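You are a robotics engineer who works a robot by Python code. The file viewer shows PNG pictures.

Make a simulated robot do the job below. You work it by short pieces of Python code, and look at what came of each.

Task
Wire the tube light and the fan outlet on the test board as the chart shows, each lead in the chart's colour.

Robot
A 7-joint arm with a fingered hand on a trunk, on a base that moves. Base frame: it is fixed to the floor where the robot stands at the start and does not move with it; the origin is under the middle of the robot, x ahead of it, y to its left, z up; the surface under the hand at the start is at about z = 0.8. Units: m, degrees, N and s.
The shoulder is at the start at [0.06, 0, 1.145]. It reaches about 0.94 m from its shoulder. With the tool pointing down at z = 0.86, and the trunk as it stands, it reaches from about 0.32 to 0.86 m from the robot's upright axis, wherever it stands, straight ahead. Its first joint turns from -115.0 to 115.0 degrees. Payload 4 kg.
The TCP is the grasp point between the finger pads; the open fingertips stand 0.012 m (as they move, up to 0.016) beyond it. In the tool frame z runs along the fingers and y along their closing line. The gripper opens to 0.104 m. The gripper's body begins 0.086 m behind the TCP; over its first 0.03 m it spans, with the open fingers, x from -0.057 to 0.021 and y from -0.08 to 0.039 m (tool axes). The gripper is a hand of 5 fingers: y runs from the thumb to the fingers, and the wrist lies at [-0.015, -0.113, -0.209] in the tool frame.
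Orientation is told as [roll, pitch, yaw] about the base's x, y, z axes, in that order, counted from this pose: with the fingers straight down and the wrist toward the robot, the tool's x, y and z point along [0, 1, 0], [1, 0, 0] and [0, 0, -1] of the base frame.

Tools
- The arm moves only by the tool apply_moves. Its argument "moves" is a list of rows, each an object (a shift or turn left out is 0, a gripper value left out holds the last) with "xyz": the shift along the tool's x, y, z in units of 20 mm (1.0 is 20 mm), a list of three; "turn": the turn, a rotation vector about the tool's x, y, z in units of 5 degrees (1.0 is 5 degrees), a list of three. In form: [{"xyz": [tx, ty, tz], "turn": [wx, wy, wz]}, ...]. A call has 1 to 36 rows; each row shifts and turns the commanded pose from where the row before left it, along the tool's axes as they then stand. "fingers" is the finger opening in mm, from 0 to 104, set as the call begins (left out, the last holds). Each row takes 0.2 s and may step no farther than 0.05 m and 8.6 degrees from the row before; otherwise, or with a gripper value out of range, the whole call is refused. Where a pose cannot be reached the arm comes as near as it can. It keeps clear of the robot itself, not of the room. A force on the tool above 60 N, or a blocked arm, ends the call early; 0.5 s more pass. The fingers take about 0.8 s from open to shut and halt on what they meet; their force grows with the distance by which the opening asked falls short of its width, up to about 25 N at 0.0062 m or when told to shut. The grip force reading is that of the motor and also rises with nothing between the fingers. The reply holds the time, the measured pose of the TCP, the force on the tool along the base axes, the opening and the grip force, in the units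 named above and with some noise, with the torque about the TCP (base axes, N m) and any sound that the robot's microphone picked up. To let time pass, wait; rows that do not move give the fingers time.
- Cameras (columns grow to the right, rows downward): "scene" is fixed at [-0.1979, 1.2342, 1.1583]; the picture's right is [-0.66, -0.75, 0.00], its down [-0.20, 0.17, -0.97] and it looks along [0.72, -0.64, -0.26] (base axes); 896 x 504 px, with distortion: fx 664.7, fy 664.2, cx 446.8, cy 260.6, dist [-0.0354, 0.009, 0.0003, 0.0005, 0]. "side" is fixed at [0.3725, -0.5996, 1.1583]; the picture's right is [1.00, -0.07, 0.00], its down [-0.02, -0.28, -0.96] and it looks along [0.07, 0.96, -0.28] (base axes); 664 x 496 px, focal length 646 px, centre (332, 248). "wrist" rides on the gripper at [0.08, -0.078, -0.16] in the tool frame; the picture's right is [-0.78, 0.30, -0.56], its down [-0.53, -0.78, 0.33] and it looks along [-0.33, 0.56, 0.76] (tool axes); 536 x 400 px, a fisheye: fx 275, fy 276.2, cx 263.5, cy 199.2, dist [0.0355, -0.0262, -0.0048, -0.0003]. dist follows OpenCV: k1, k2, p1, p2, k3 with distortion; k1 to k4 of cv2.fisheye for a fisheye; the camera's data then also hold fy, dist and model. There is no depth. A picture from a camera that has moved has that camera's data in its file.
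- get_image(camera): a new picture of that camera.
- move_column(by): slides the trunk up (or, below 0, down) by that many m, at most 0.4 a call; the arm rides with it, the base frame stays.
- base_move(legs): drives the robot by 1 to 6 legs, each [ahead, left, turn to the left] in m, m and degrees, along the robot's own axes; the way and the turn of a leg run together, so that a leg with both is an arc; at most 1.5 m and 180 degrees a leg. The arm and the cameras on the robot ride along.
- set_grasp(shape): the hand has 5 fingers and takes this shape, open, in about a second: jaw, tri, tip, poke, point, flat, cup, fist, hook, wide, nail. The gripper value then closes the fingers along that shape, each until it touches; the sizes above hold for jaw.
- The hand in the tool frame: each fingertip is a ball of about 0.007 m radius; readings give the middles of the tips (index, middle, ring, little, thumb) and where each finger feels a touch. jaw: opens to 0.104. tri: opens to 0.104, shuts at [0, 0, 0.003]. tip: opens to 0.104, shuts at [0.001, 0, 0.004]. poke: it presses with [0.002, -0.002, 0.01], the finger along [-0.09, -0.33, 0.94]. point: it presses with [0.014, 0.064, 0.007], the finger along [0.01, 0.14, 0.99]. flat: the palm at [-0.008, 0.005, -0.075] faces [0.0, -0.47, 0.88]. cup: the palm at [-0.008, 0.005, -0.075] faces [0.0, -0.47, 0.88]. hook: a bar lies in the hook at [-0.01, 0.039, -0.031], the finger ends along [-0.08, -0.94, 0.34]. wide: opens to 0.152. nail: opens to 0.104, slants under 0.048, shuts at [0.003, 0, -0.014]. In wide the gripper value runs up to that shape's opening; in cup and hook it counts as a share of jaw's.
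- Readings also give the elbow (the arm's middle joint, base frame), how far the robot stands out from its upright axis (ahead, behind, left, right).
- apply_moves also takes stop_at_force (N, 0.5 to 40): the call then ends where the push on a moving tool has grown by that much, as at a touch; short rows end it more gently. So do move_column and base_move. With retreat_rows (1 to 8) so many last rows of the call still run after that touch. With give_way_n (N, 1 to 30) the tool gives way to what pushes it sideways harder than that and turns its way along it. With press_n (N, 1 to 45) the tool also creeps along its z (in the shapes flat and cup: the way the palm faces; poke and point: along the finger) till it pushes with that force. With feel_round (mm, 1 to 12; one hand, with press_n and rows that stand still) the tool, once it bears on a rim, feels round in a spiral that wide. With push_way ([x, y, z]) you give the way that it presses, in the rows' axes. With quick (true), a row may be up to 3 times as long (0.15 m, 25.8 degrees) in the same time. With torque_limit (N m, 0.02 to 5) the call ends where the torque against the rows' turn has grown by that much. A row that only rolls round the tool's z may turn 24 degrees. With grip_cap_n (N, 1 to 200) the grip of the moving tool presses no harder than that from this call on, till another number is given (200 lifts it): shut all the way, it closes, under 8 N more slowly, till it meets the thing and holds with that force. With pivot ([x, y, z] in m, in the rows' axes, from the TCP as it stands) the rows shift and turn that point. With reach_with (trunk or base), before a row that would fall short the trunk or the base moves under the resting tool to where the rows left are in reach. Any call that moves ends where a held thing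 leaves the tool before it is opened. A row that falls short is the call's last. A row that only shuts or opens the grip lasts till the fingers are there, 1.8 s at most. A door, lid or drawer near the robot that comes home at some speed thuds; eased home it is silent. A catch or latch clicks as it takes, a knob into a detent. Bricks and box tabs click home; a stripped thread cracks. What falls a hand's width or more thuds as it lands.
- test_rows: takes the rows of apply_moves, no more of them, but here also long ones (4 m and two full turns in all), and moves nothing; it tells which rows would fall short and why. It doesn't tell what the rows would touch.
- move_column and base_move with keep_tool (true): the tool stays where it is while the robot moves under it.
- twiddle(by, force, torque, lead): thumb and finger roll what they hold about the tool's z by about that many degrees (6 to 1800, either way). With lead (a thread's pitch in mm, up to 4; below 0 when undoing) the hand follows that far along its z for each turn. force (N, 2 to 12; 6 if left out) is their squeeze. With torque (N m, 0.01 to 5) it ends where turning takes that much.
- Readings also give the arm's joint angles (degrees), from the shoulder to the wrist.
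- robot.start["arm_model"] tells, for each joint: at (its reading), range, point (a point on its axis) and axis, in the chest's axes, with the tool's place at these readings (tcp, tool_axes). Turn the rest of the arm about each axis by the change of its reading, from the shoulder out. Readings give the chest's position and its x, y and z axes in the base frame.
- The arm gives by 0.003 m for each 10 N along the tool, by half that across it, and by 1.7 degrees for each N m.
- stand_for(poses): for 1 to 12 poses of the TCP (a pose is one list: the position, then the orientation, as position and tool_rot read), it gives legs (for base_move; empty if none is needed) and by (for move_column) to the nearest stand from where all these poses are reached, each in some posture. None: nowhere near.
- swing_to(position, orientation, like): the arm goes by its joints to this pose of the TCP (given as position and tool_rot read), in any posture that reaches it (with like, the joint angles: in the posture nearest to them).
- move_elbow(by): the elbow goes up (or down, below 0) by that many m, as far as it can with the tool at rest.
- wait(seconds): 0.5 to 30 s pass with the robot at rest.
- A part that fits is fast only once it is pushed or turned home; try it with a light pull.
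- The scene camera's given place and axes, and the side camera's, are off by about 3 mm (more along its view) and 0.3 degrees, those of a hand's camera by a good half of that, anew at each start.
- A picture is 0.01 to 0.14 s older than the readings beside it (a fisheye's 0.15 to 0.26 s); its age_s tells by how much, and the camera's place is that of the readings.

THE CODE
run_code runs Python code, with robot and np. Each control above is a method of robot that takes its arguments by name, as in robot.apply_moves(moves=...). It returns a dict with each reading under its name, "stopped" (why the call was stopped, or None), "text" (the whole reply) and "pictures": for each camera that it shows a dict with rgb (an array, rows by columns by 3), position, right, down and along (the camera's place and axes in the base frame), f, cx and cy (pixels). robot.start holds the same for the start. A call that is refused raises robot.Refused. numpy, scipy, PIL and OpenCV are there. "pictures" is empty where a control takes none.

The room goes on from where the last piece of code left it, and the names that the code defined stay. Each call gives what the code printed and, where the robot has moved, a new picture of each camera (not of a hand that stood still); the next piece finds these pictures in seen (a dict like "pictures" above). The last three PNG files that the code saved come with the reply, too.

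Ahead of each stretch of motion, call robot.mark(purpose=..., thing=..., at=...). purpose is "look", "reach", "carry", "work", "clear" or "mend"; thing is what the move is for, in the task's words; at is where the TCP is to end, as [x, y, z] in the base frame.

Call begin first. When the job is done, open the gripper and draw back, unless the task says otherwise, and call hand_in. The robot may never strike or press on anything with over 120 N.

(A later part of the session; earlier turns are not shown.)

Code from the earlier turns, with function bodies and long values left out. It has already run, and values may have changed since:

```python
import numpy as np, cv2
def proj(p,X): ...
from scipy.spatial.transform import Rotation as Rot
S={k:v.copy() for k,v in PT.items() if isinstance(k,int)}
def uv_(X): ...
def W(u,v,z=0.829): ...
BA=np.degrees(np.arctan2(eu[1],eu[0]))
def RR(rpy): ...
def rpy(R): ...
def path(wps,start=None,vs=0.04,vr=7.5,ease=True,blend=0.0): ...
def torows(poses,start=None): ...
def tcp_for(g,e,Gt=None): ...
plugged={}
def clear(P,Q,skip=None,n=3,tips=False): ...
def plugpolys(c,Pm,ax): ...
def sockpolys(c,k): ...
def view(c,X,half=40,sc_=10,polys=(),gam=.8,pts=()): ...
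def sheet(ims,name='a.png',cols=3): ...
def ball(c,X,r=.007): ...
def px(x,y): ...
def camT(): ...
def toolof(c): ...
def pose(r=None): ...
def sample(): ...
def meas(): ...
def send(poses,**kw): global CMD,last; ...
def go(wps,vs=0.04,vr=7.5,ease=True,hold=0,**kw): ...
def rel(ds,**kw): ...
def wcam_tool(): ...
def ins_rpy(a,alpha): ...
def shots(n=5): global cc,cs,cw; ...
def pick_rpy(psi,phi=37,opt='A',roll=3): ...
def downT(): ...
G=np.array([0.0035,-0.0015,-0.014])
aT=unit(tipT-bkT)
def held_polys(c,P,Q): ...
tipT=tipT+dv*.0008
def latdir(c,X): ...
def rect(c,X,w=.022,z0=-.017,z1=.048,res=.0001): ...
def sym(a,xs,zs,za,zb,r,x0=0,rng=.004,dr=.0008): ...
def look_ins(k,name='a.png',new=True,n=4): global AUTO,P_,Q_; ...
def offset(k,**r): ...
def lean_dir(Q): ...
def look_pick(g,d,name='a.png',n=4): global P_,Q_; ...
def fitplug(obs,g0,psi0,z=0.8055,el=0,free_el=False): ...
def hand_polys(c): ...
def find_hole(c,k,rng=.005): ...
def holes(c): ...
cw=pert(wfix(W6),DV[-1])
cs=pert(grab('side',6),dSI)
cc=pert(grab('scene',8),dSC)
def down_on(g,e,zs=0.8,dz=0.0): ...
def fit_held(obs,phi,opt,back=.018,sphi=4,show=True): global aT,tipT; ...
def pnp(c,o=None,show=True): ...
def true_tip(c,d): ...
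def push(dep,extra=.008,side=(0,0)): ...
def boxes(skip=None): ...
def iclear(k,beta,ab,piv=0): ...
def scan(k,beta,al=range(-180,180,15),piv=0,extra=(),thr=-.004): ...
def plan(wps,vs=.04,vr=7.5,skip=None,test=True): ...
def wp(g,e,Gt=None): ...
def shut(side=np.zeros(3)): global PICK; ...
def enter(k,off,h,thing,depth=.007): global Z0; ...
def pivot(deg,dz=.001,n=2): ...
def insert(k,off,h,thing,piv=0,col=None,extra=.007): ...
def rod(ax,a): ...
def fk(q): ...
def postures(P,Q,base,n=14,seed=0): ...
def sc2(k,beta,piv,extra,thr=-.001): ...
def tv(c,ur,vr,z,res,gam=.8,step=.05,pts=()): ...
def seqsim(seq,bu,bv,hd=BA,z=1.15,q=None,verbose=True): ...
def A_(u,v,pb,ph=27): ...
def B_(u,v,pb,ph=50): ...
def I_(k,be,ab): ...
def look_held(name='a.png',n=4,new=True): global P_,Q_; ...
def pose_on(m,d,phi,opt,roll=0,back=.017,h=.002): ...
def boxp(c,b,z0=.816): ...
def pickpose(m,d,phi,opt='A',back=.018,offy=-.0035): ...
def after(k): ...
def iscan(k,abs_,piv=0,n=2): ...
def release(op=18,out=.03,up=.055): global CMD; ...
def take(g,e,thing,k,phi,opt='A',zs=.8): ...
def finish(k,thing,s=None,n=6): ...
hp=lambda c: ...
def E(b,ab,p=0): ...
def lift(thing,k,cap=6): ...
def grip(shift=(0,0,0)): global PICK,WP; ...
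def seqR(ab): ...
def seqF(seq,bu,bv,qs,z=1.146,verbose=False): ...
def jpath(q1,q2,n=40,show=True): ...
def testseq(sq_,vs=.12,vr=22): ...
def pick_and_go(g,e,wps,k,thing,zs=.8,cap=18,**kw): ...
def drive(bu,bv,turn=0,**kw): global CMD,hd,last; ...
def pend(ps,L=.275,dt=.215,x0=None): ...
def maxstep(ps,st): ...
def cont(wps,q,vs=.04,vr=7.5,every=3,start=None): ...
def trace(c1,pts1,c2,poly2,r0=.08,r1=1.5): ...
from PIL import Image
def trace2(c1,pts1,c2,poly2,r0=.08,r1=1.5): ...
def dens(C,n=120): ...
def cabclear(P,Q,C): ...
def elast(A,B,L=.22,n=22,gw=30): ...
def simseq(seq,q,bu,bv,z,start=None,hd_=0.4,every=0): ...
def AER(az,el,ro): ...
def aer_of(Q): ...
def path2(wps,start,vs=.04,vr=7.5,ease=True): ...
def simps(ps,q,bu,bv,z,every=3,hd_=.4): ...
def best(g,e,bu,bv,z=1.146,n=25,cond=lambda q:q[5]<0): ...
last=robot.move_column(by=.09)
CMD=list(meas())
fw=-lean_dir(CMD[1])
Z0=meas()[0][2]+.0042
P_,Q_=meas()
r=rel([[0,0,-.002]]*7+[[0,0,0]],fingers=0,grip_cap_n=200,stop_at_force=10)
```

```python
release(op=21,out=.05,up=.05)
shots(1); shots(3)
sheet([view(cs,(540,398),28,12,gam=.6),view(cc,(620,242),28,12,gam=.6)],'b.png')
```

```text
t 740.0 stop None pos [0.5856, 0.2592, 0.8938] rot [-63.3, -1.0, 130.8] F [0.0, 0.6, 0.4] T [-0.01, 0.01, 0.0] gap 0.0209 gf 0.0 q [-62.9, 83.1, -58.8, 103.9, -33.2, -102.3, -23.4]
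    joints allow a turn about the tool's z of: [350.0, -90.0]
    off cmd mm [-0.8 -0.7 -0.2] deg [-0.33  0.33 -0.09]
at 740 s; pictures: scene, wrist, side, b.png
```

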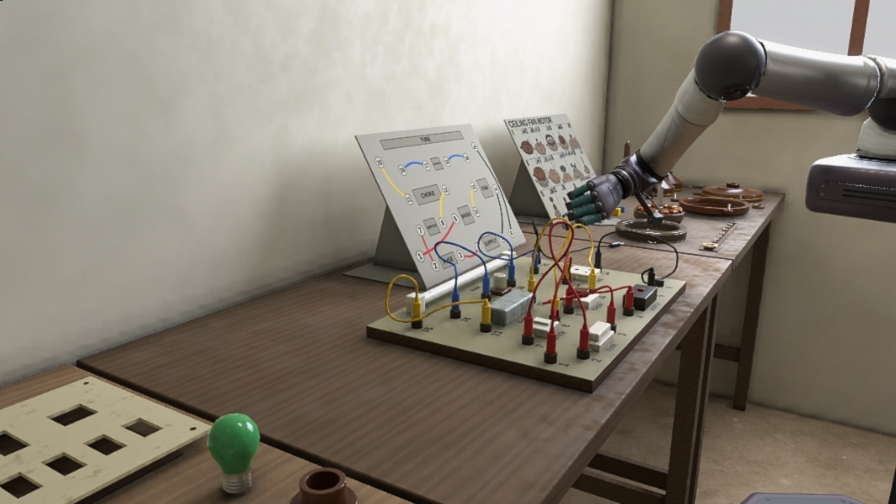

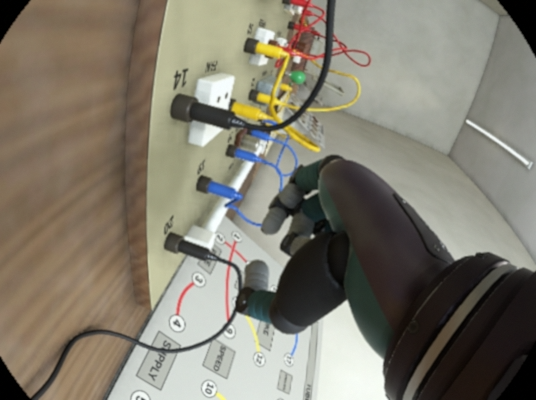

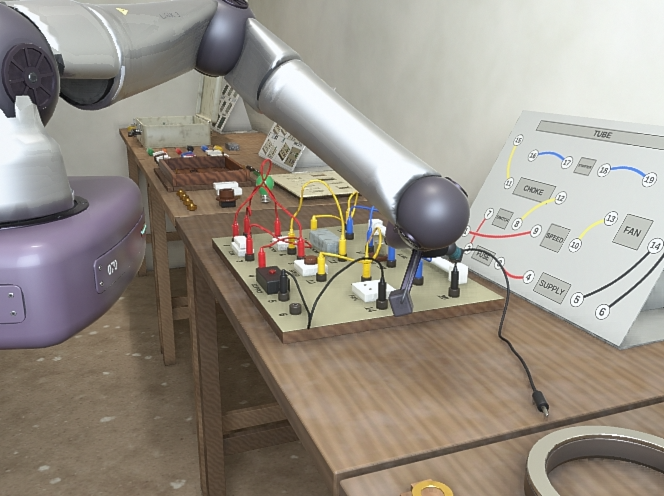

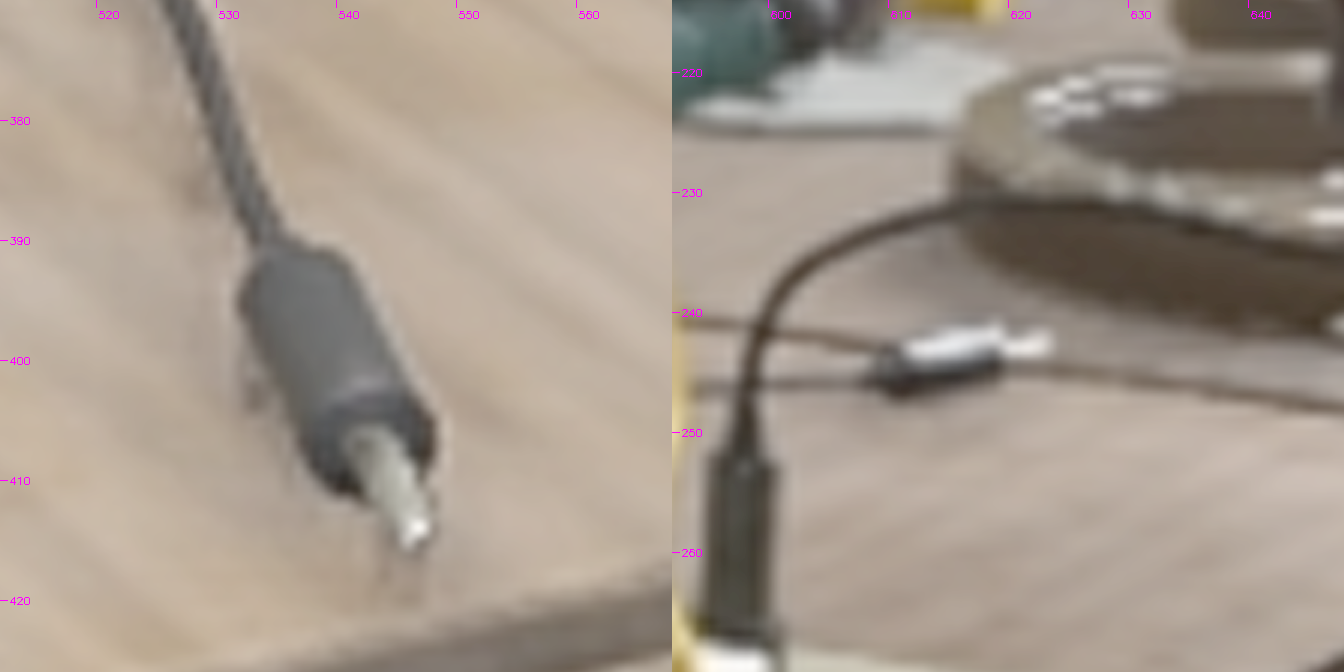

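```python
mK,dK,p_=fitplug([(cs,'t',(546.8,414.5)),(cs,'f',(542.7,406.7)),(cs,'b',(537,395)),(cc,'t',(623.5,242.5)),(cc,'f',(618,243.5)),(cc,'b',(610.5,245))],W(0.03,-.49,.8055),250+BA)
print('psi_b',(p_-BA)%360)
gK,eK=pickpose(mK,dK,27,'A',back=.018); eK[2]%=360; print(eK,clear(tcp_for(gK,eK),RR(eK),n=4))
print(best(gK,eK,-.5125,-.3918))
CAB=trace2(cw,[(222,260),(238,275),(238,305),(220,335),(190,348),(160,348),(130,340),(100,333),(75,338),(60,362),(45,385)],cs,[(455,262),(460,250),(480,249),(500,256),(507,280),(503,310),(500,335),(512,347),(525,368),(534,390)],.05,.35)
Image.fromarray(tv(cs,(-.15,.3),(-.66,-.2),.803,.0006)).save('a.png')
```

```text
mid [ 0.6377 -0.0058  0.8047] [ 0.0402 -0.4869] psi 262.0 el -0.1 res [-0.  -0.2  0.7 -0.3  0.2 -1.7  0.2 -0.2  1.7 -0.5  0.5 -0.5 -1.9 -0.1]
psi_b 245.2224384374014
[27, 0, np.float64(172.0324724341515)] [(0.0006, 'ttip', 'table'), (0.0443, 'wrist', 'chart2'), (0.0559, 'wrist', 'chart1'), (0.0576, 'wrist', 'chart3')]
(11, array([ -24.,   91.,  -35.,   33., -153., -104.,   22.]))
(222, 260) [ 0.107 -0.202] 0.866 err 0.3
(238, 275) [ 0.121 -0.199] 0.883 err 0.0
(238, 305) [ 0.126 -0.227] 0.891 err 0.0
(220, 335) [ 0.149 -0.248] 0.885 err 0.0
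(190, 348) [ 0.144 -0.271] 0.866 err 0.3
(160, 348) [ 0.138 -0.283] 0.846 err 0.3
(130, 340) [ 0.131 -0.29 ] 0.824 err 0.4
(100, 333) [ 0.123 -0.3  ] 0.805 err 0.0
(75, 338) [ 0.111 -0.317] 0.797 err 0.1
(60, 362) [ 0.099 -0.34 ] 0.804 err 0.1
(45, 385) [ 0.092 -0.36 ] 0.807 err 0.1
at 740 s; pictures: a.png
```

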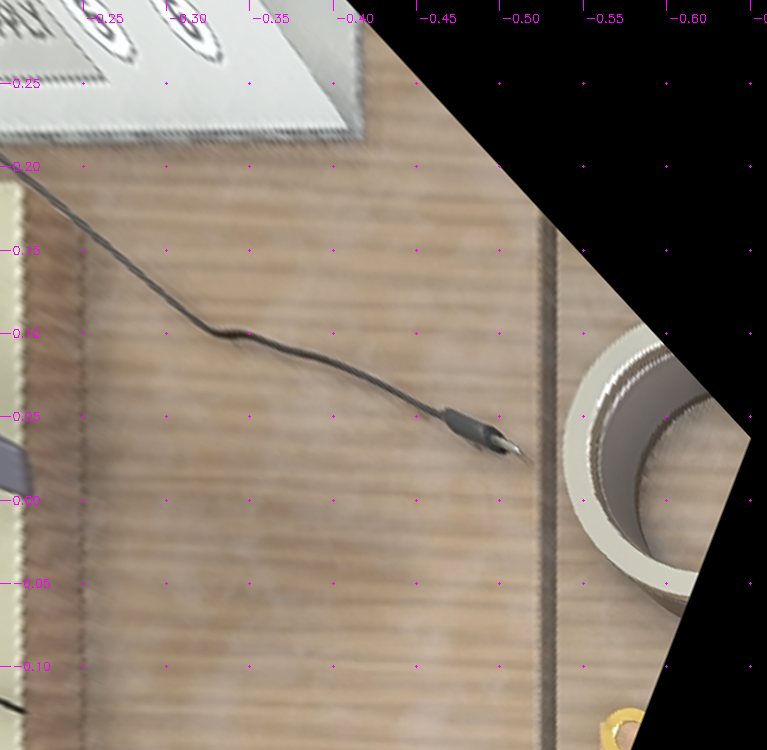

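```python
hovK=gK+[0,0,.024]
wps=[wp(W(.035,-.34,.935),E(-38,126)),wp(W(.03,-.455,.885),E(6,147)),wp(hovK,eK)]
cont(wps,np.array(last['joint angles']),every=2)
plan(wps,skip=20)
testseq([('a',W(.035,-.34,.935),E(-38,126)),('b',W(.03,-.455,.885),E(6,147)),('h',hovK,eK),('p',gK,eK),('u',gK+[0,0,.04],eK),('c',W(-.05,-.38,.93),E(-15,145)),('d',W(-.125,-.24,.91),E(-55,135)),('6',W(-.135,-.184,.846),E(-63,132))])
```

```text
0 [ -61.   83.  -62.  103.  -38. -104.  -21.] 0.000 elbow [-0.21 -0.16] 1.19 [(0.0454, 'idxPIP', 'p14')]
2 [ -55.   83.  -72.   98.  -55. -113.  -14.] 0.000 elbow [-0.19 -0.19] 1.19 [(0.0908, 'idxDIP-idxPIP0', 'p14')]
4 [ -48.   80.  -74.   89.  -73. -115.  -12.] 0.000 elbow [-0.17 -0.22] 1.2 [(0.1278, 'ttip', 'table')]
6 [ -43.   81.  -74.   79.  -88. -115.   -9.] 0.000 elbow [-0.15 -0.25] 1.2 [(0.1187, 'ttip', 'table')]
8 [ -39.   84.  -74.   68.  -98. -115.   -6.] 0.000 elbow [-0.14 -0.27] 1.18 [(0.1001, 'ttip', 'table')]
10 [ -37.   89.  -76.   58. -106. -115.   -2.] 0.000 elbow [-0.13 -0.28] 1.15 [(0.0773, 'ttip', 'table')]
12 [ -34.   96.  -78.   45. -112. -115.    5.] 0.000 elbow [-0.13 -0.3 ] 1.11 [(0.0448, 'ttip', 'table')]
14 [ -31.   99.  -77.   36. -116. -115.   11.] 0.000 elbow [-0.13 -0.32] 1.09 [(0.0246, 'ttip', 'table')]
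sim q [ -48.   80.  -74.   89.  -73. -115.  -12.] err 0.0002 margin 0 elbow [0.37 0.19 1.2 ] wrist [ 0.63 -0.02  1.11]
sim q [ -38.   86.  -75.   63. -102. -115.   -4.] err 0.0002 margin 0 elbow [0.41 0.15 1.16] wrist [0.73 0.01 1.09]
sim q [ -31.   99.  -77.   36. -116. -115.   11.] err 0.0002 margin 0 elbow [0.43 0.11 1.09] wrist [0.77 0.09 1.  ]
15 rows; clearance (0.0246, 'ttip', 'table')
every row is in reach
[('a', 2), ('b', 5), ('h', 7), ('p', 8), ('u', 9), ('c', 11), ('d', 13), ('6', 14)]
every row is in reach
at 740 s; pictures: scene, wrist, side
```

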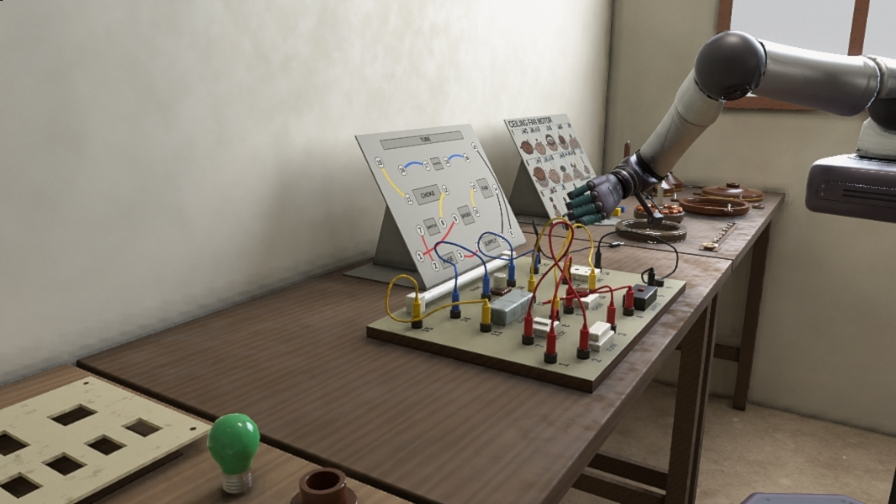

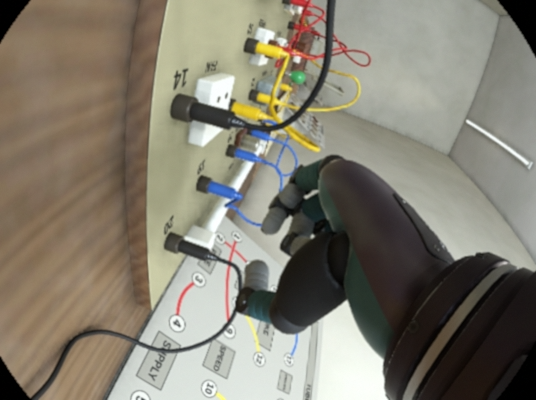

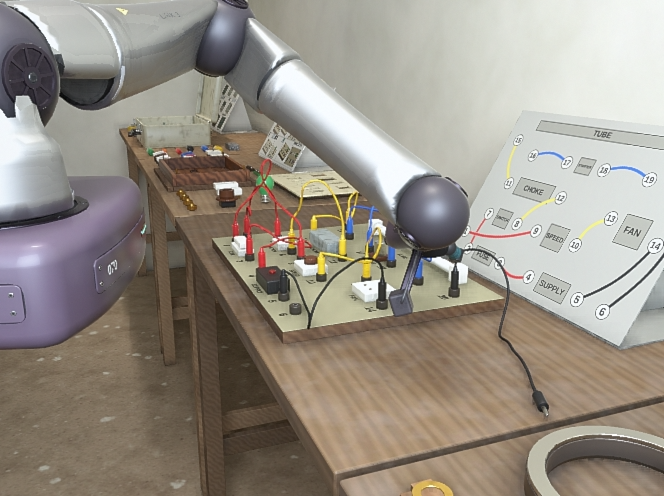

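```python
robot.mark(purpose='reach',thing='free plug of the black lead from socket 20',at=list(tcp_for(gK,eK)))
go(wps,vs=.035,vr=7,fingers=22); shots(1); shots(3); P_,Q_=meas()
sheet([view(cw,mK,48,8,plugpolys(cw,mK,dK),gam=.6),view(cs,mK,40,9.6,plugpolys(cs,mK,dK),gam=.6)],'b.png')
```

```text
t 743.6 stop None pos [0.6383, -0.0038, 0.819] rot [27.0, -0.1, 171.8] F [0.5, 0.1, 0.5] T [-0.04, -0.01, 0.03] gap 0.0209 gf 0.0 q [-30.3, 93.6, -60.6, 37.3, -131.3, -110.2, 14.0]
    joints allow a turn about the tool's z of: [170.0, -190.0]
    off cmd mm [-1.6  1.1  0.3] deg [ 0.02  0.12 -0.23]
at 744 s; pictures: scene, wrist, side, b.png
```

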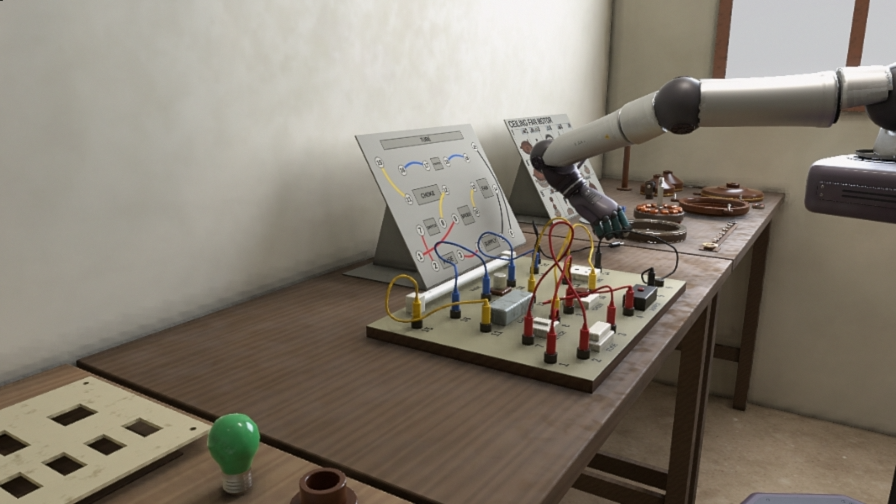

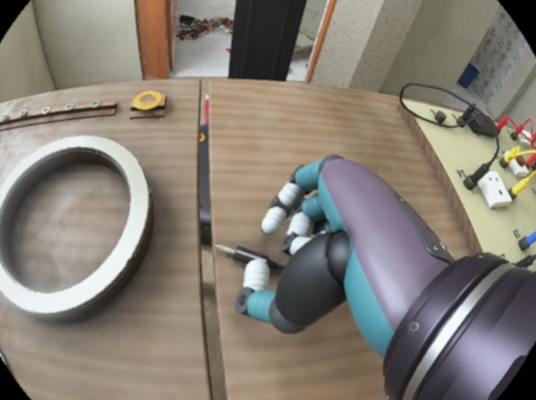

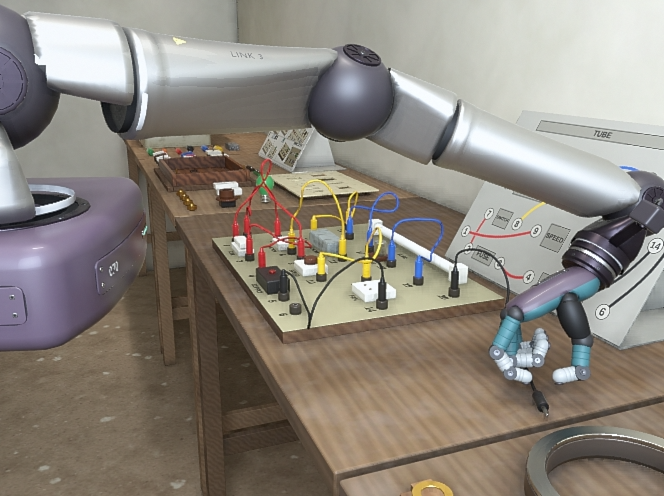

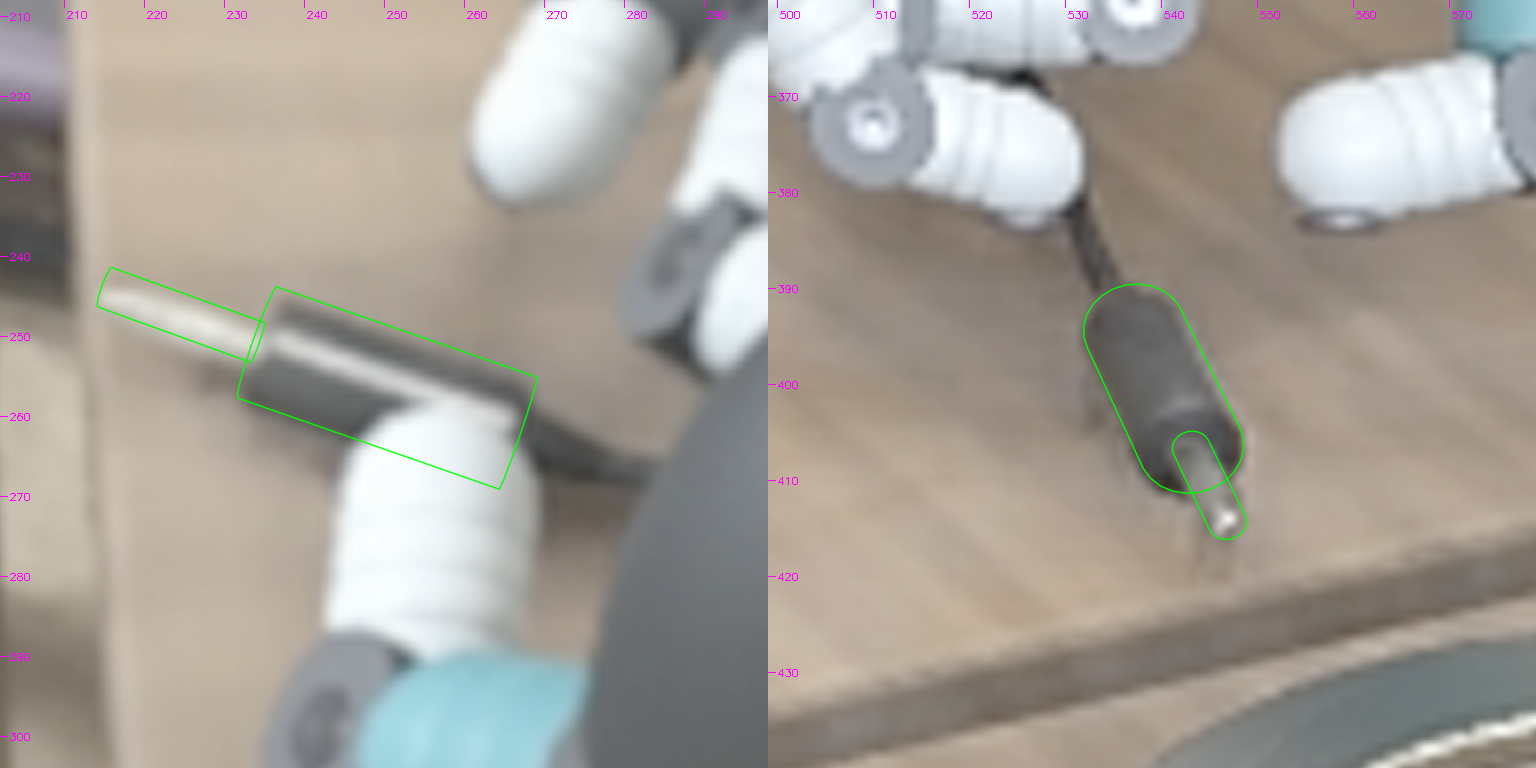

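```python
mK,dK,p_=fitplug([(cw,'t',(215,244.7)),(cw,'f',(235,251.5)),(cw,'b',(266.7,262.3))],mK,262,z=.805)
sheet([view(cs,(325,290),65,5,gam=.7),view(cc,(640,258),48,6.7,gam=.7),view(cw,(450,130),65,5,gam=.7)],'a.png')
```

```text
mid [ 0.6381 -0.0055  0.805 ] [ 0.0407 -0.4867] psi 262.7 el -0.0 res [ 0.2 -0.  -0.6 -0.1  0.4  0.1 -0.  -0. ]
at 744 s; pictures: a.png
```

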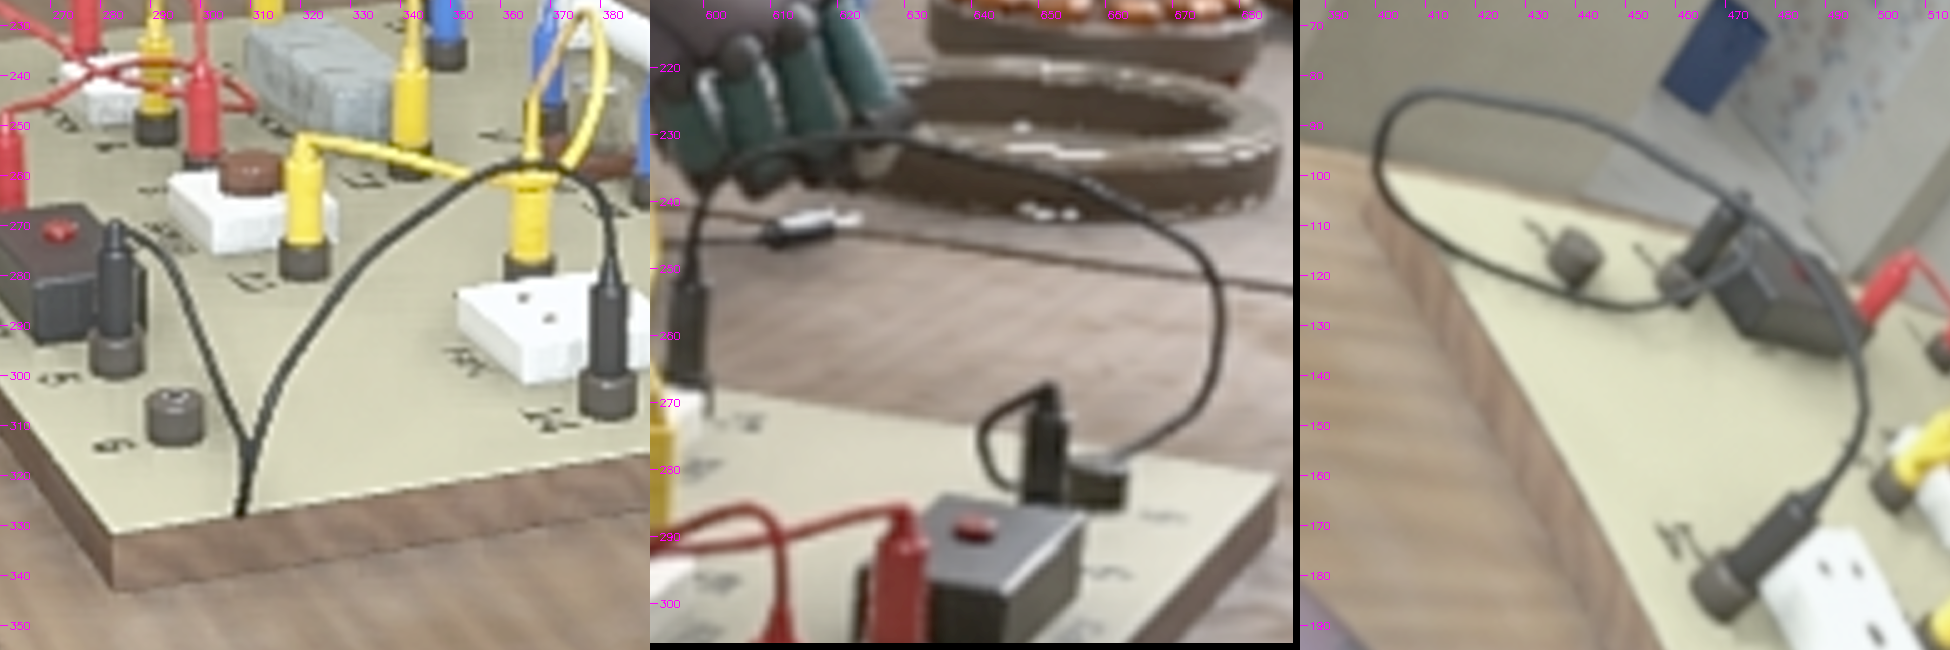

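```python
s1=[(284,271),(292,276),(298,290),(304,304),(309,315),(308.5,328)]
s2=[(308.5,328),(310,314),(315,301),(324,287),(335,274),(347,265),(358,258.5),(368,257.5),(377,261),(381,270),(382,279)]
a=trace2(cc,[(644,270),(639.5,276),(643,282)],cs,s1,1.0,1.5)
b=trace2(cw,[(462,124),(450,126),(438,123),(425,119),(412,113),(403,106),(400,97),(403,88),(411,83.5)],cc,[(643,282),(652,281),(661,277),(670,272),(674.5,265),(675,255),(671,247),(663,241)],.25,.6)
c_=trace2(cw,[(425,85),(443,90),(460,100),(477,110),(490,124),(496,140),(495,153),(488,163)],cs,s2,.2,.6)
```

```text
(644, 270) [-0.121 -0.135] 0.853 err 1.7
(639.5, 276) [-0.119 -0.118] 0.847 err 0.0
(643, 282) [-0.117 -0.152] 0.827 err 0.0
(462, 124) [-0.117 -0.154] 0.827 err 0.1
(450, 126) [-0.115 -0.18 ] 0.82 err 0.1
(438, 123) [-0.12  -0.201] 0.817 err 0.1
(425, 119) [-0.125 -0.226] 0.817 err 0.1
(412, 113) [-0.131 -0.249] 0.819 err 0.0
(403, 106) [-0.137 -0.265] 0.824 err 0.1
(400, 97) [-0.139 -0.276] 0.836 err 0.1
(403, 88) [-0.134 -0.284] 0.853 err 0.0
(411, 83.5) [-0.13 -0.28] 0.865 err 0.7
(425, 85) [-0.126 -0.261] 0.87 err 0.3
(443, 90) [-0.109 -0.247] 0.879 err 0.1
(460, 100) [-0.054 -0.282] 0.903 err 0.1
(477, 110) [-0.072 -0.216] 0.886 err 0.1
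(490, 124) [-0.038 -0.232] 0.895 err 0.0
(496, 140) [-0.056 -0.155] 0.86 err 0.1
(495, 153) [-0.018 -0.213] 0.871 err 0.1
(488, 163) [-0.068 -0.091] 0.798 err 0.0
at 744 s; pictures: none, as the robot has not moved
```

```python
C514=np.array([W(*x) for x in [(-.135,-.129,.864),(-.122,-.122,.853),(-.118,-.13,.838),(-.117,-.153,.827),(-.115,-.18,.82),(-.12,-.201,.818),(-.125,-.226,.818),(-.131,-.249,.819),(-.137,-.265,.824),(-.139,-.276,.836),(-.134,-.284,.853),(-.128,-.279,.866),(-.112,-.267,.88),(-.09,-.253,.89),(-.065,-.24,.897),(-.038,-.228,.895),(-.02,-.215,.88),(-.015,-.209,.865)]])
print(proj(cc,C514).round(0).tolist()); print(proj(cs,C514).round(0).tolist())
fit_held([],26.5,'A',back=.018,sphi=1,show=False)
for ab in range(90,200,10):
    eI=ins_rpy(aT,ab+BA); Q=RR(eI); o=[]
    for dz in (.012,-.0185):
        P=tcp_for(S[6]+[0,0,dz],eI,tipT); o.append(cabclear(P,Q,C514))
    print(ab,o,clear(P,Q,6,2),'cam',np.round(uv_(P+Q@[.083,-.083,-.167]),3),'wrist',np.round(uv_(P+Q@[-.015,-.113,-.209]),3))
```

```text
[[652.0, 266.0], [642.0, 272.0], [640.0, 279.0], [643.0, 282.0], [646.0, 282.0], [652.0, 280.0], [659.0, 277.0], [666.0, 274.0], [671.0, 270.0], [674.0, 263.0], [674.0, 252.0], [670.0, 246.0], [660.0, 239.0], [647.0, 233.0], [631.0, 229.0], [615.0, 230.0], [602.0, 238.0], [598.0, 246.0]]
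[[283.0, 268.0], [290.0, 273.0], [295.0, 284.0], [300.0, 296.0], [308.0, 307.0], [309.0, 314.0], [312.0, 321.0], [313.0, 327.0], [313.0, 329.0], [315.0, 324.0], [320.0, 313.0], [324.0, 301.0], [332.0, 286.0], [344.0, 273.0], [358.0, 263.0], [373.0, 259.0], [381.0, 266.0], [382.0, 274.0]]
90 [(np.float64(0.017), 'idxDIP-idxPIP0'), (np.float64(0.0126), 'midPIP')] [(0.0074, 'idxDIP-idxPIP0', 'p5'), (0.0151, 'idxDIP-idxPIP0', 's5')] cam [-0.311 -0.265] wrist [-0.304 -0.295]
100 [(np.float64(0.0203), 'idxDIP'), (np.float64(0.0172), 'midPIP')] [(0.0117, 'midPIP', 'p5'), (0.0167, 'idxDIP', 's5')] cam [-0.294 -0.294] wrist [-0.283 -0.323]
110 [(np.float64(0.0245), 'idxDIP'), (np.float64(0.0175), 'thIP')] [(0.0171, 'midPIP', 'p5'), (0.0192, 'ttip', 'board')] cam [-0.272 -0.32 ] wrist [-0.256 -0.346]
120 [(np.float64(0.0294), 'idxDIP'), (np.float64(0.0169), 'ttip-thIP0')] [(0.0192, 'ttip', 'board'), (0.0225, 'idxDIP', 'p5')] cam [-0.247 -0.342] wrist [-0.226 -0.365]
130 [(np.float64(0.0271), 'thMCP'), (np.float64(0.0165), 'ttip-thIP0')] [(0.0192, 'ttip', 'board'), (0.0255, 'cam', 'table')] cam [-0.217 -0.359] wrist [-0.193 -0.378]
140 [(np.float64(0.0208), 'thMCP'), (np.float64(0.0163), 'ttip')] [(0.0192, 'ttip', 'board'), (0.0219, 'cam', 'table')] cam [-0.186 -0.371] wrist [-0.159 -0.385]
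150 [(np.float64(0.0164), 'thMCP'), (np.float64(0.0152), 'thCMC')] [(0.0192, 'ttip', 'board'), (0.0219, 'cam', 'table')] cam [-0.153 -0.377] wrist [-0.124 -0.386]
160 [(np.float64(0.0135), 'thMCP-thCMC0'), (np.float64(0.0064), 'thCMC')] [(0.0192, 'ttip', 'board'), (0.0219, 'cam', 'table')] cam [-0.119 -0.377] wrist [-0.089 -0.381]
170 [(np.float64(0.009), 'thMCP-thCMC0'), (np.float64(0.0016), 'thCMC')] [(0.0192, 'ttip', 'board'), (0.0219, 'cam', 'table')] cam [-0.086 -0.371] wrist [-0.055 -0.37 ]
180 [(np.float64(0.0046), 'thCMC'), (np.float64(0.0008), 'palmX')] [(0.0192, 'ttip', 'board'), (0.0219, 'cam', 'table')] cam [-0.054 -0.36 ] wrist [-0.024 -0.353]
190 [(np.float64(0.0001), 'thCMC'), (np.float64(-0.0094), 'palmX')] [(0.0192, 'ttip', 'board'), (0.0219, 'cam', 'table')] cam [-0.025 -0.343] wrist [ 0.004 -0.332]
at 744 s; pictures: none, as the robot has not moved
```

```python
gK,eK=pickpose(mK,dK,27,'A',back=.018); eK[2]%=360
fit_held([],26.5,'A',back=.018,sphi=1,show=False); eI=ins_rpy(aT,130+BA); eI[2]%=360
wps=[wp(W(.005,-.445,.895),E(8,151)),wp(W(-.095,-.32,.94),E(-38,139)),wp(W(-.133,-.215,.915),E(-60,131)),wp(S[6]+[0,0,.026],eI,tipT),wp(S[6]+[0,0,.011],eI,tipT)]
st=wp(gK+[0,0,.034],eK); st=(st[0],RR(eK)); ps=path(wps,start=st,vs=.032,vr=7)
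print(len(ps),min(clear(*p_,skip=6,n=1)[0] for p_ in ps),min(cabclear(*p_,C514) for p_ in ps),min(np.linalg.norm(dens(C514)-(P+Q@tipT),axis=1).min() for P,Q in ps))
t=robot.test_rows(moves=torows([st]+ps+[(ps[-1][0]-[0,0,.032],ps[-1][1])],start=tuple(CMD))[:36])['text'].split('\nfingertips')[0]; print(t)
if t.startswith('every row'):
    if pick_and_go(gK,eK,wps,6,'black plug to socket 6',vs=.032,vr=7): look_ins(6,'b.png',n=3)
```

```text
17 (0.0288, 'idxDIP', 'p5') (np.float64(0.0259), 'thIP') 0.024556756748701464
every row is in reach
t 744.7 stop None pos [0.641, -0.0029, 0.7939] rot [27.2, -0.2, 172.4] F [-0.9, -0.9, 1.3] T [0.01, -0.04, 0.0] gap 0.0209 gf 0.0 q [-28.6, 96.4, -60.1, 33.1, -130.6, -109.6, 15.8]
    touch: [-, -, -, -, [-0.0023, -0.0214, -0.0074]]
    joints allow a turn about the tool's z of: [160.0, -190.0]
    off cmd mm [ 0.8  0.6 -0.5] deg [-0.09  0.24 -0.27]
t 745.9 stop None pos [0.6408, -0.0024, 0.7936] rot [27.1, -0.1, 172.9] F [0.2, 0.4, 3.2] T [0.0, -0.04, 0.02] gap 0.0225 gf 0.1 q [-28.9, 96.4, -60.2, 33.4, -130.7, -109.3, 15.3]
    mean force: [0.53, 0.0, 2.37]
    touch: [-, -, -, -, [-0.0017, -0.0214, -0.0081]]
    joints allow a turn about the tool's z of: [160.0, -190.0]
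t 747.6 stop None pos [0.6404, -0.0019, 0.7949] rot [27.1, -0.2, 172.9] F [0.1, -0.4, 3.2] T [0.08, 0.0, 0.01] gap 0.0065 gf 4.0 q [-28.7, 96.6, -60.1, 33.0, -130.7, -109.5, 15.5]
    mean force: [0.39, 0.22, 2.53]
    touch: [[0.0025, 0.0058, -0.0125], -, -, -, [0.0017, -0.0076, -0.0129]]
    joints allow a turn about the tool's z of: [160.0, -190.0]
G at pick [0.6426 0.0002 0.808 ] [0.0043, 0.0084, -0.014] [0.0034, -0.0123, -0.0148]
t 748.7 stop None pos [0.6406, -0.0025, 0.8116] rot [27.1, -0.2, 172.9] F [0.3, -0.7, -0.2] T [0.03, 0.05, -0.01] gap 0.0065 gf 2.6 q [-29.9, 94.6, -60.7, 35.8, -131.3, -110.0, 13.9]
    touch: [[0.0026, 0.0034, -0.0124], -, -, -, [0.0016, -0.0076, -0.0136]]
    joints allow a turn about the tool's z of: [170.0, -190.0]
    off cmd mm [-0.1 -0.3 -1.8] deg [ 0.01  0.03 -0.04]
t 749.7 stop None pos [0.6409, -0.0031, 0.828] rot [27.1, -0.2, 172.9] F [-0.1, -0.1, -1.0] T [-0.03, -0.06, -0.02] gap 0.0046 gf 7.9 q [-30.7, 92.9, -61.3, 37.6, -131.8, -110.7, 12.8]
    touch: [[0.0033, 0.0034, -0.0118], -, -, -, [0.0037, -0.0078, -0.0125]]
    joints allow a turn about the tool's z of: [170.0, -190.0]
    off cmd mm [ 0.1 -0.3 -1.4] deg [-0.01  0.05 -0.04]
t 753.5 stop None pos [0.3851, 0.2445, 0.8701] rot [-63.7, 0.0, 146.7] F [-0.1, -0.4, 0.2] T [0.01, 0.0, 0.0] gap 0.0045 gf 7.8 q [-48.8, 63.8, -25.0, 127.1, -61.1, -92.9, -69.7]
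    touch: [[0.0024, 0.0038, -0.0119], -, -, -, [0.0033, -0.0086, -0.0131]]
    joints allow a turn about the tool's z of: [140.0, -90.0]
    off cmd mm [-1.1  0.8 -0. ] deg [ 0.22 -0.16 -0.12]
w socket -0.4  body -0.5 (pred -1.2)  pin -3.3 (pred -1.2) l [ 0.99 -0.17]
s socket -0.3  body -1.2 (pred -1.1)  pin 2.9 (pred -1.1) l [ 1.   -0.01]
c socket -0.6  body -0.4 (pred 0.5)  pin 0.6 (pred 0.4) l [-0.86 -0.5 ]
pred tip-socket mm [-1.   1.  10.9] axis [ 0.003  0.004 -1.   ]
at 754 s; pictures: scene, wrist, side, b.png
```

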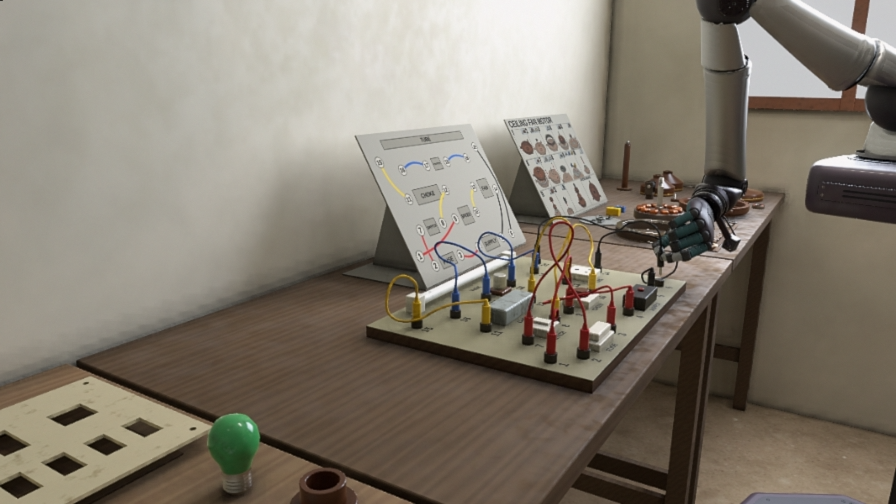

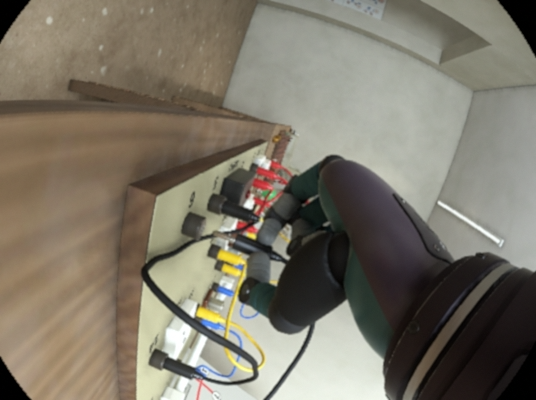

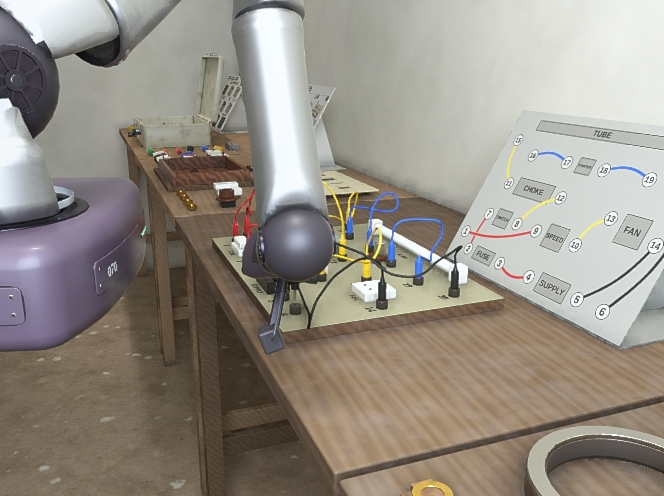

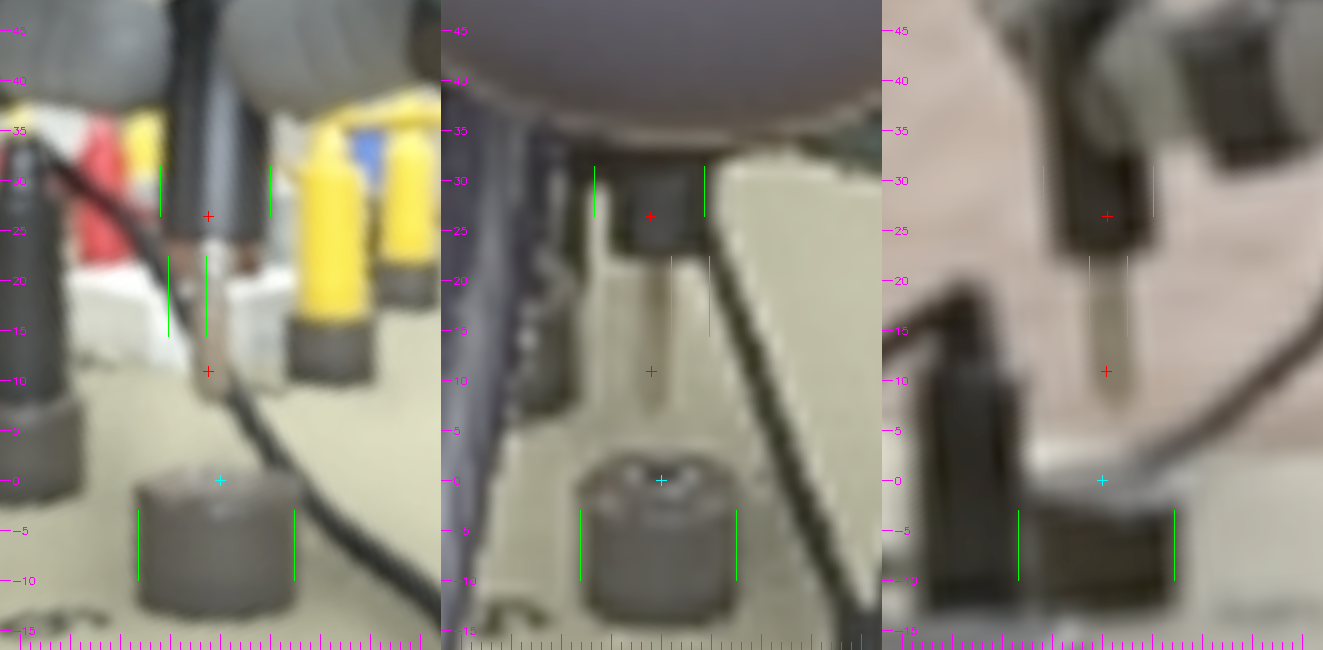

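```python
off=offset(6,w=-.45,s=-.6,c=1.0)
robot.mark(purpose='work',thing='black plug into socket 6',at=list(S[6]+[0,0,.016]))
tipW=S[6]+off+[0,0,.0078]; tT=Q_.T@(tipW-P_); print(tT,tipT)
Q2=CMD[1]@Rot.from_rotvec([0,-np.radians(3),0]).as_matrix(); print(rpy(Q2))
tip0=CMD[0]+CMD[1]@tT; tip1=tip0-off+[0,0,-.003]; Qh=CMD[1]@Rot.from_rotvec([0,-np.radians(1.7),0]).as_matrix()
send([((tip0*.4+tip1*.6)-Qh@tT,Qh),(tip1-Q2@tT,Q2)])
tipT=tT; aT=np.array([np.cos(np.radians(23.5)),0,np.sin(np.radians(23.5))])
shots(1); look_ins(6,'a.png',n=3)
```

```text
offset mm [-0.6 -0.5] resid [-0.05  0.01 -0.1   0.06 -0.22]
[ 0.0354 -0.0031  0.0041] [ 0.0321 -0.002   0.0036]
[-66.6355   0.0052 146.7488]
t 754.3 stop None pos [0.3863, 0.2439, 0.8665] rot [-66.5, -0.1, 146.7] F [-0.8, -0.4, -0.6] T [-0.02, -0.01, 0.0] gap 0.0042 gf 7.9 q [-47.6, 66.0, -24.1, 126.5, -60.4, -95.6, -73.1]
    touch: [[0.0028, 0.0029, -0.0117], -, -, -, [0.0024, -0.0074, -0.0126]]
    joints allow a turn about the tool's z of: [140.0, -90.0]
    off cmd mm [ 0.7  0.5 -0.7] deg [-0.05  0.11 -0.06]
w socket -0.9  body 0.4 (pred 1.1)  pin 4.4 (pred 1.1) l [ 0.99 -0.17]
s socket -0.2  body 4.3 (pred 1.1)  pin 5.0 (pred 1.1) l [ 1.   -0.01]
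c socket -0.6  body -1.3 (pred -1.0)  pin -0.6 (pred -1.0) l [-0.86 -0.5 ]
pred tip-socket mm [1.1 0.  4.1] axis [-0.     0.001 -1.   ]
at 754 s; pictures: scene, wrist, side, a.png
```

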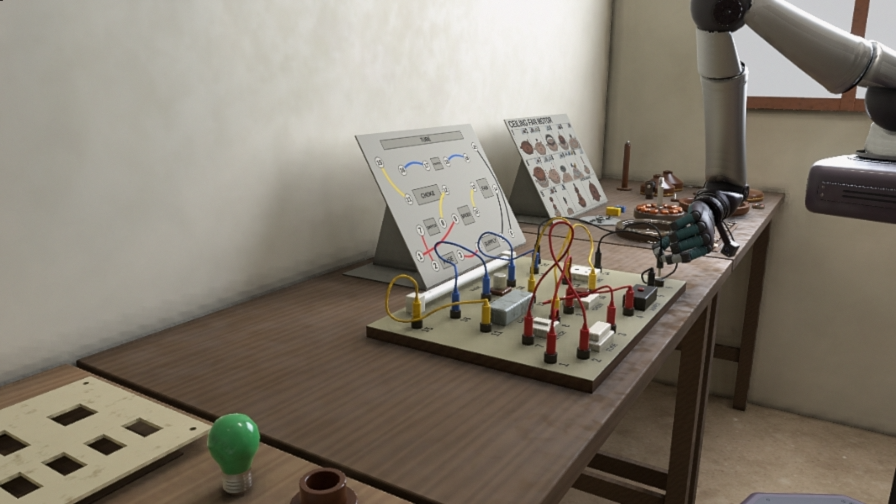

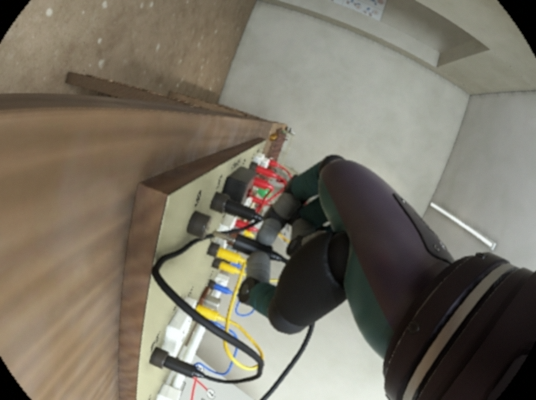

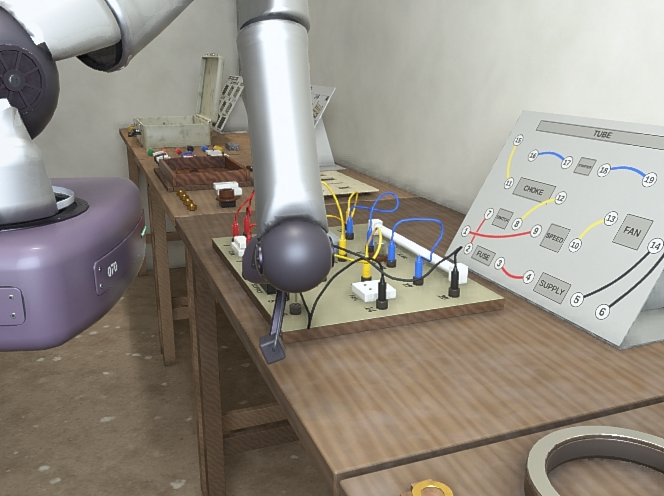

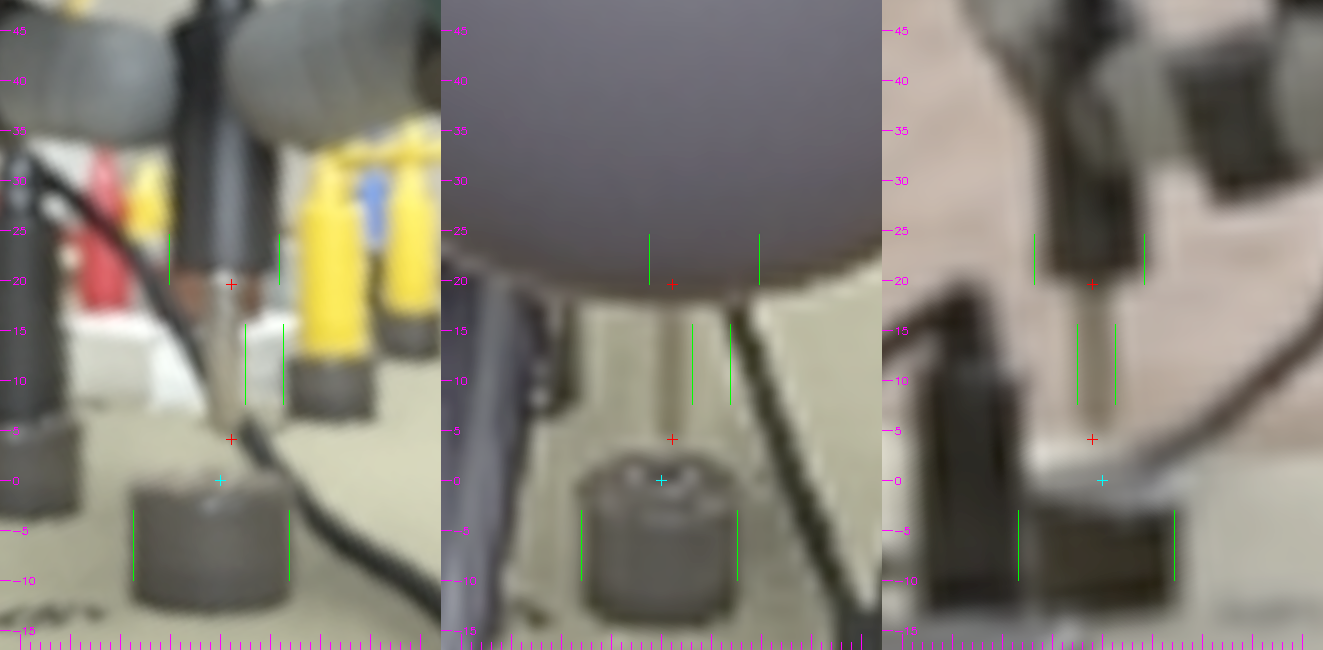

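```python
off=offset(6,w=1.4,s=1.1,c=-.6)
dep=enter(6,off,.0047,'black')
if dep>.003:
    r=rel([[0,0,-.002]]*4+[[0,0,0]],fingers=0,grip_cap_n=200,stop_at_force=12)
    print('depth %.1f'%((Z0-meas()[0][2])*1000))
shots(1); P_,Q_=meas()
sheet([view(cw,S[6]+[0,0,.02],42,9,gam=.55),view(cc,S[6]+[0,0,.02],22,17,gam=.6)],'b.png')
```

```text
offset mm [ 1.21 -0.77] resid [-0.08  0.09 -0.03  0.02 -0.12]
t 756.4 stop None pos [0.385, 0.2434, 0.8551] rot [-66.5, 0.0, 146.7] F [0.1, -0.2, 2.0] T [-0.05, 0.0, -0.02] gap 0.004 gf 8.3 q [-47.1, 68.3, -23.1, 125.4, -59.6, -95.9, -74.3]
    touch: [[0.0033, 0.0038, -0.0099], -, -, -, [0.0035, -0.0079, -0.0108]]
    joints allow a turn about the tool's z of: [140.0, -90.0]
    off cmd mm [ 0.5 -0.5 -0.3] deg [-0.03  0.04 -0.  ]
depth mm 6.9
t 757.6 stop None pos [0.3862, 0.2448, 0.8501] rot [-66.6, -0.1, 146.7] F [-0.5, -0.9, 9.4] T [-0.09, 0.06, 0.02] gap 0.0041 gf 24.7 q [-46.9, 69.2, -22.7, 124.6, -59.3, -95.9, -74.6]
    touch: [[0.0034, 0.0041, -0.01], -, -, -, [0.0032, -0.0064, -0.0112]]
    joints allow a turn about the tool's z of: [140.0, -90.0]
    off cmd mm [1.1 0.7 2.9] deg [ 0.07  0.03 -0.02]
depth 11.9
at 758 s; pictures: scene, wrist, side, b.png
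```

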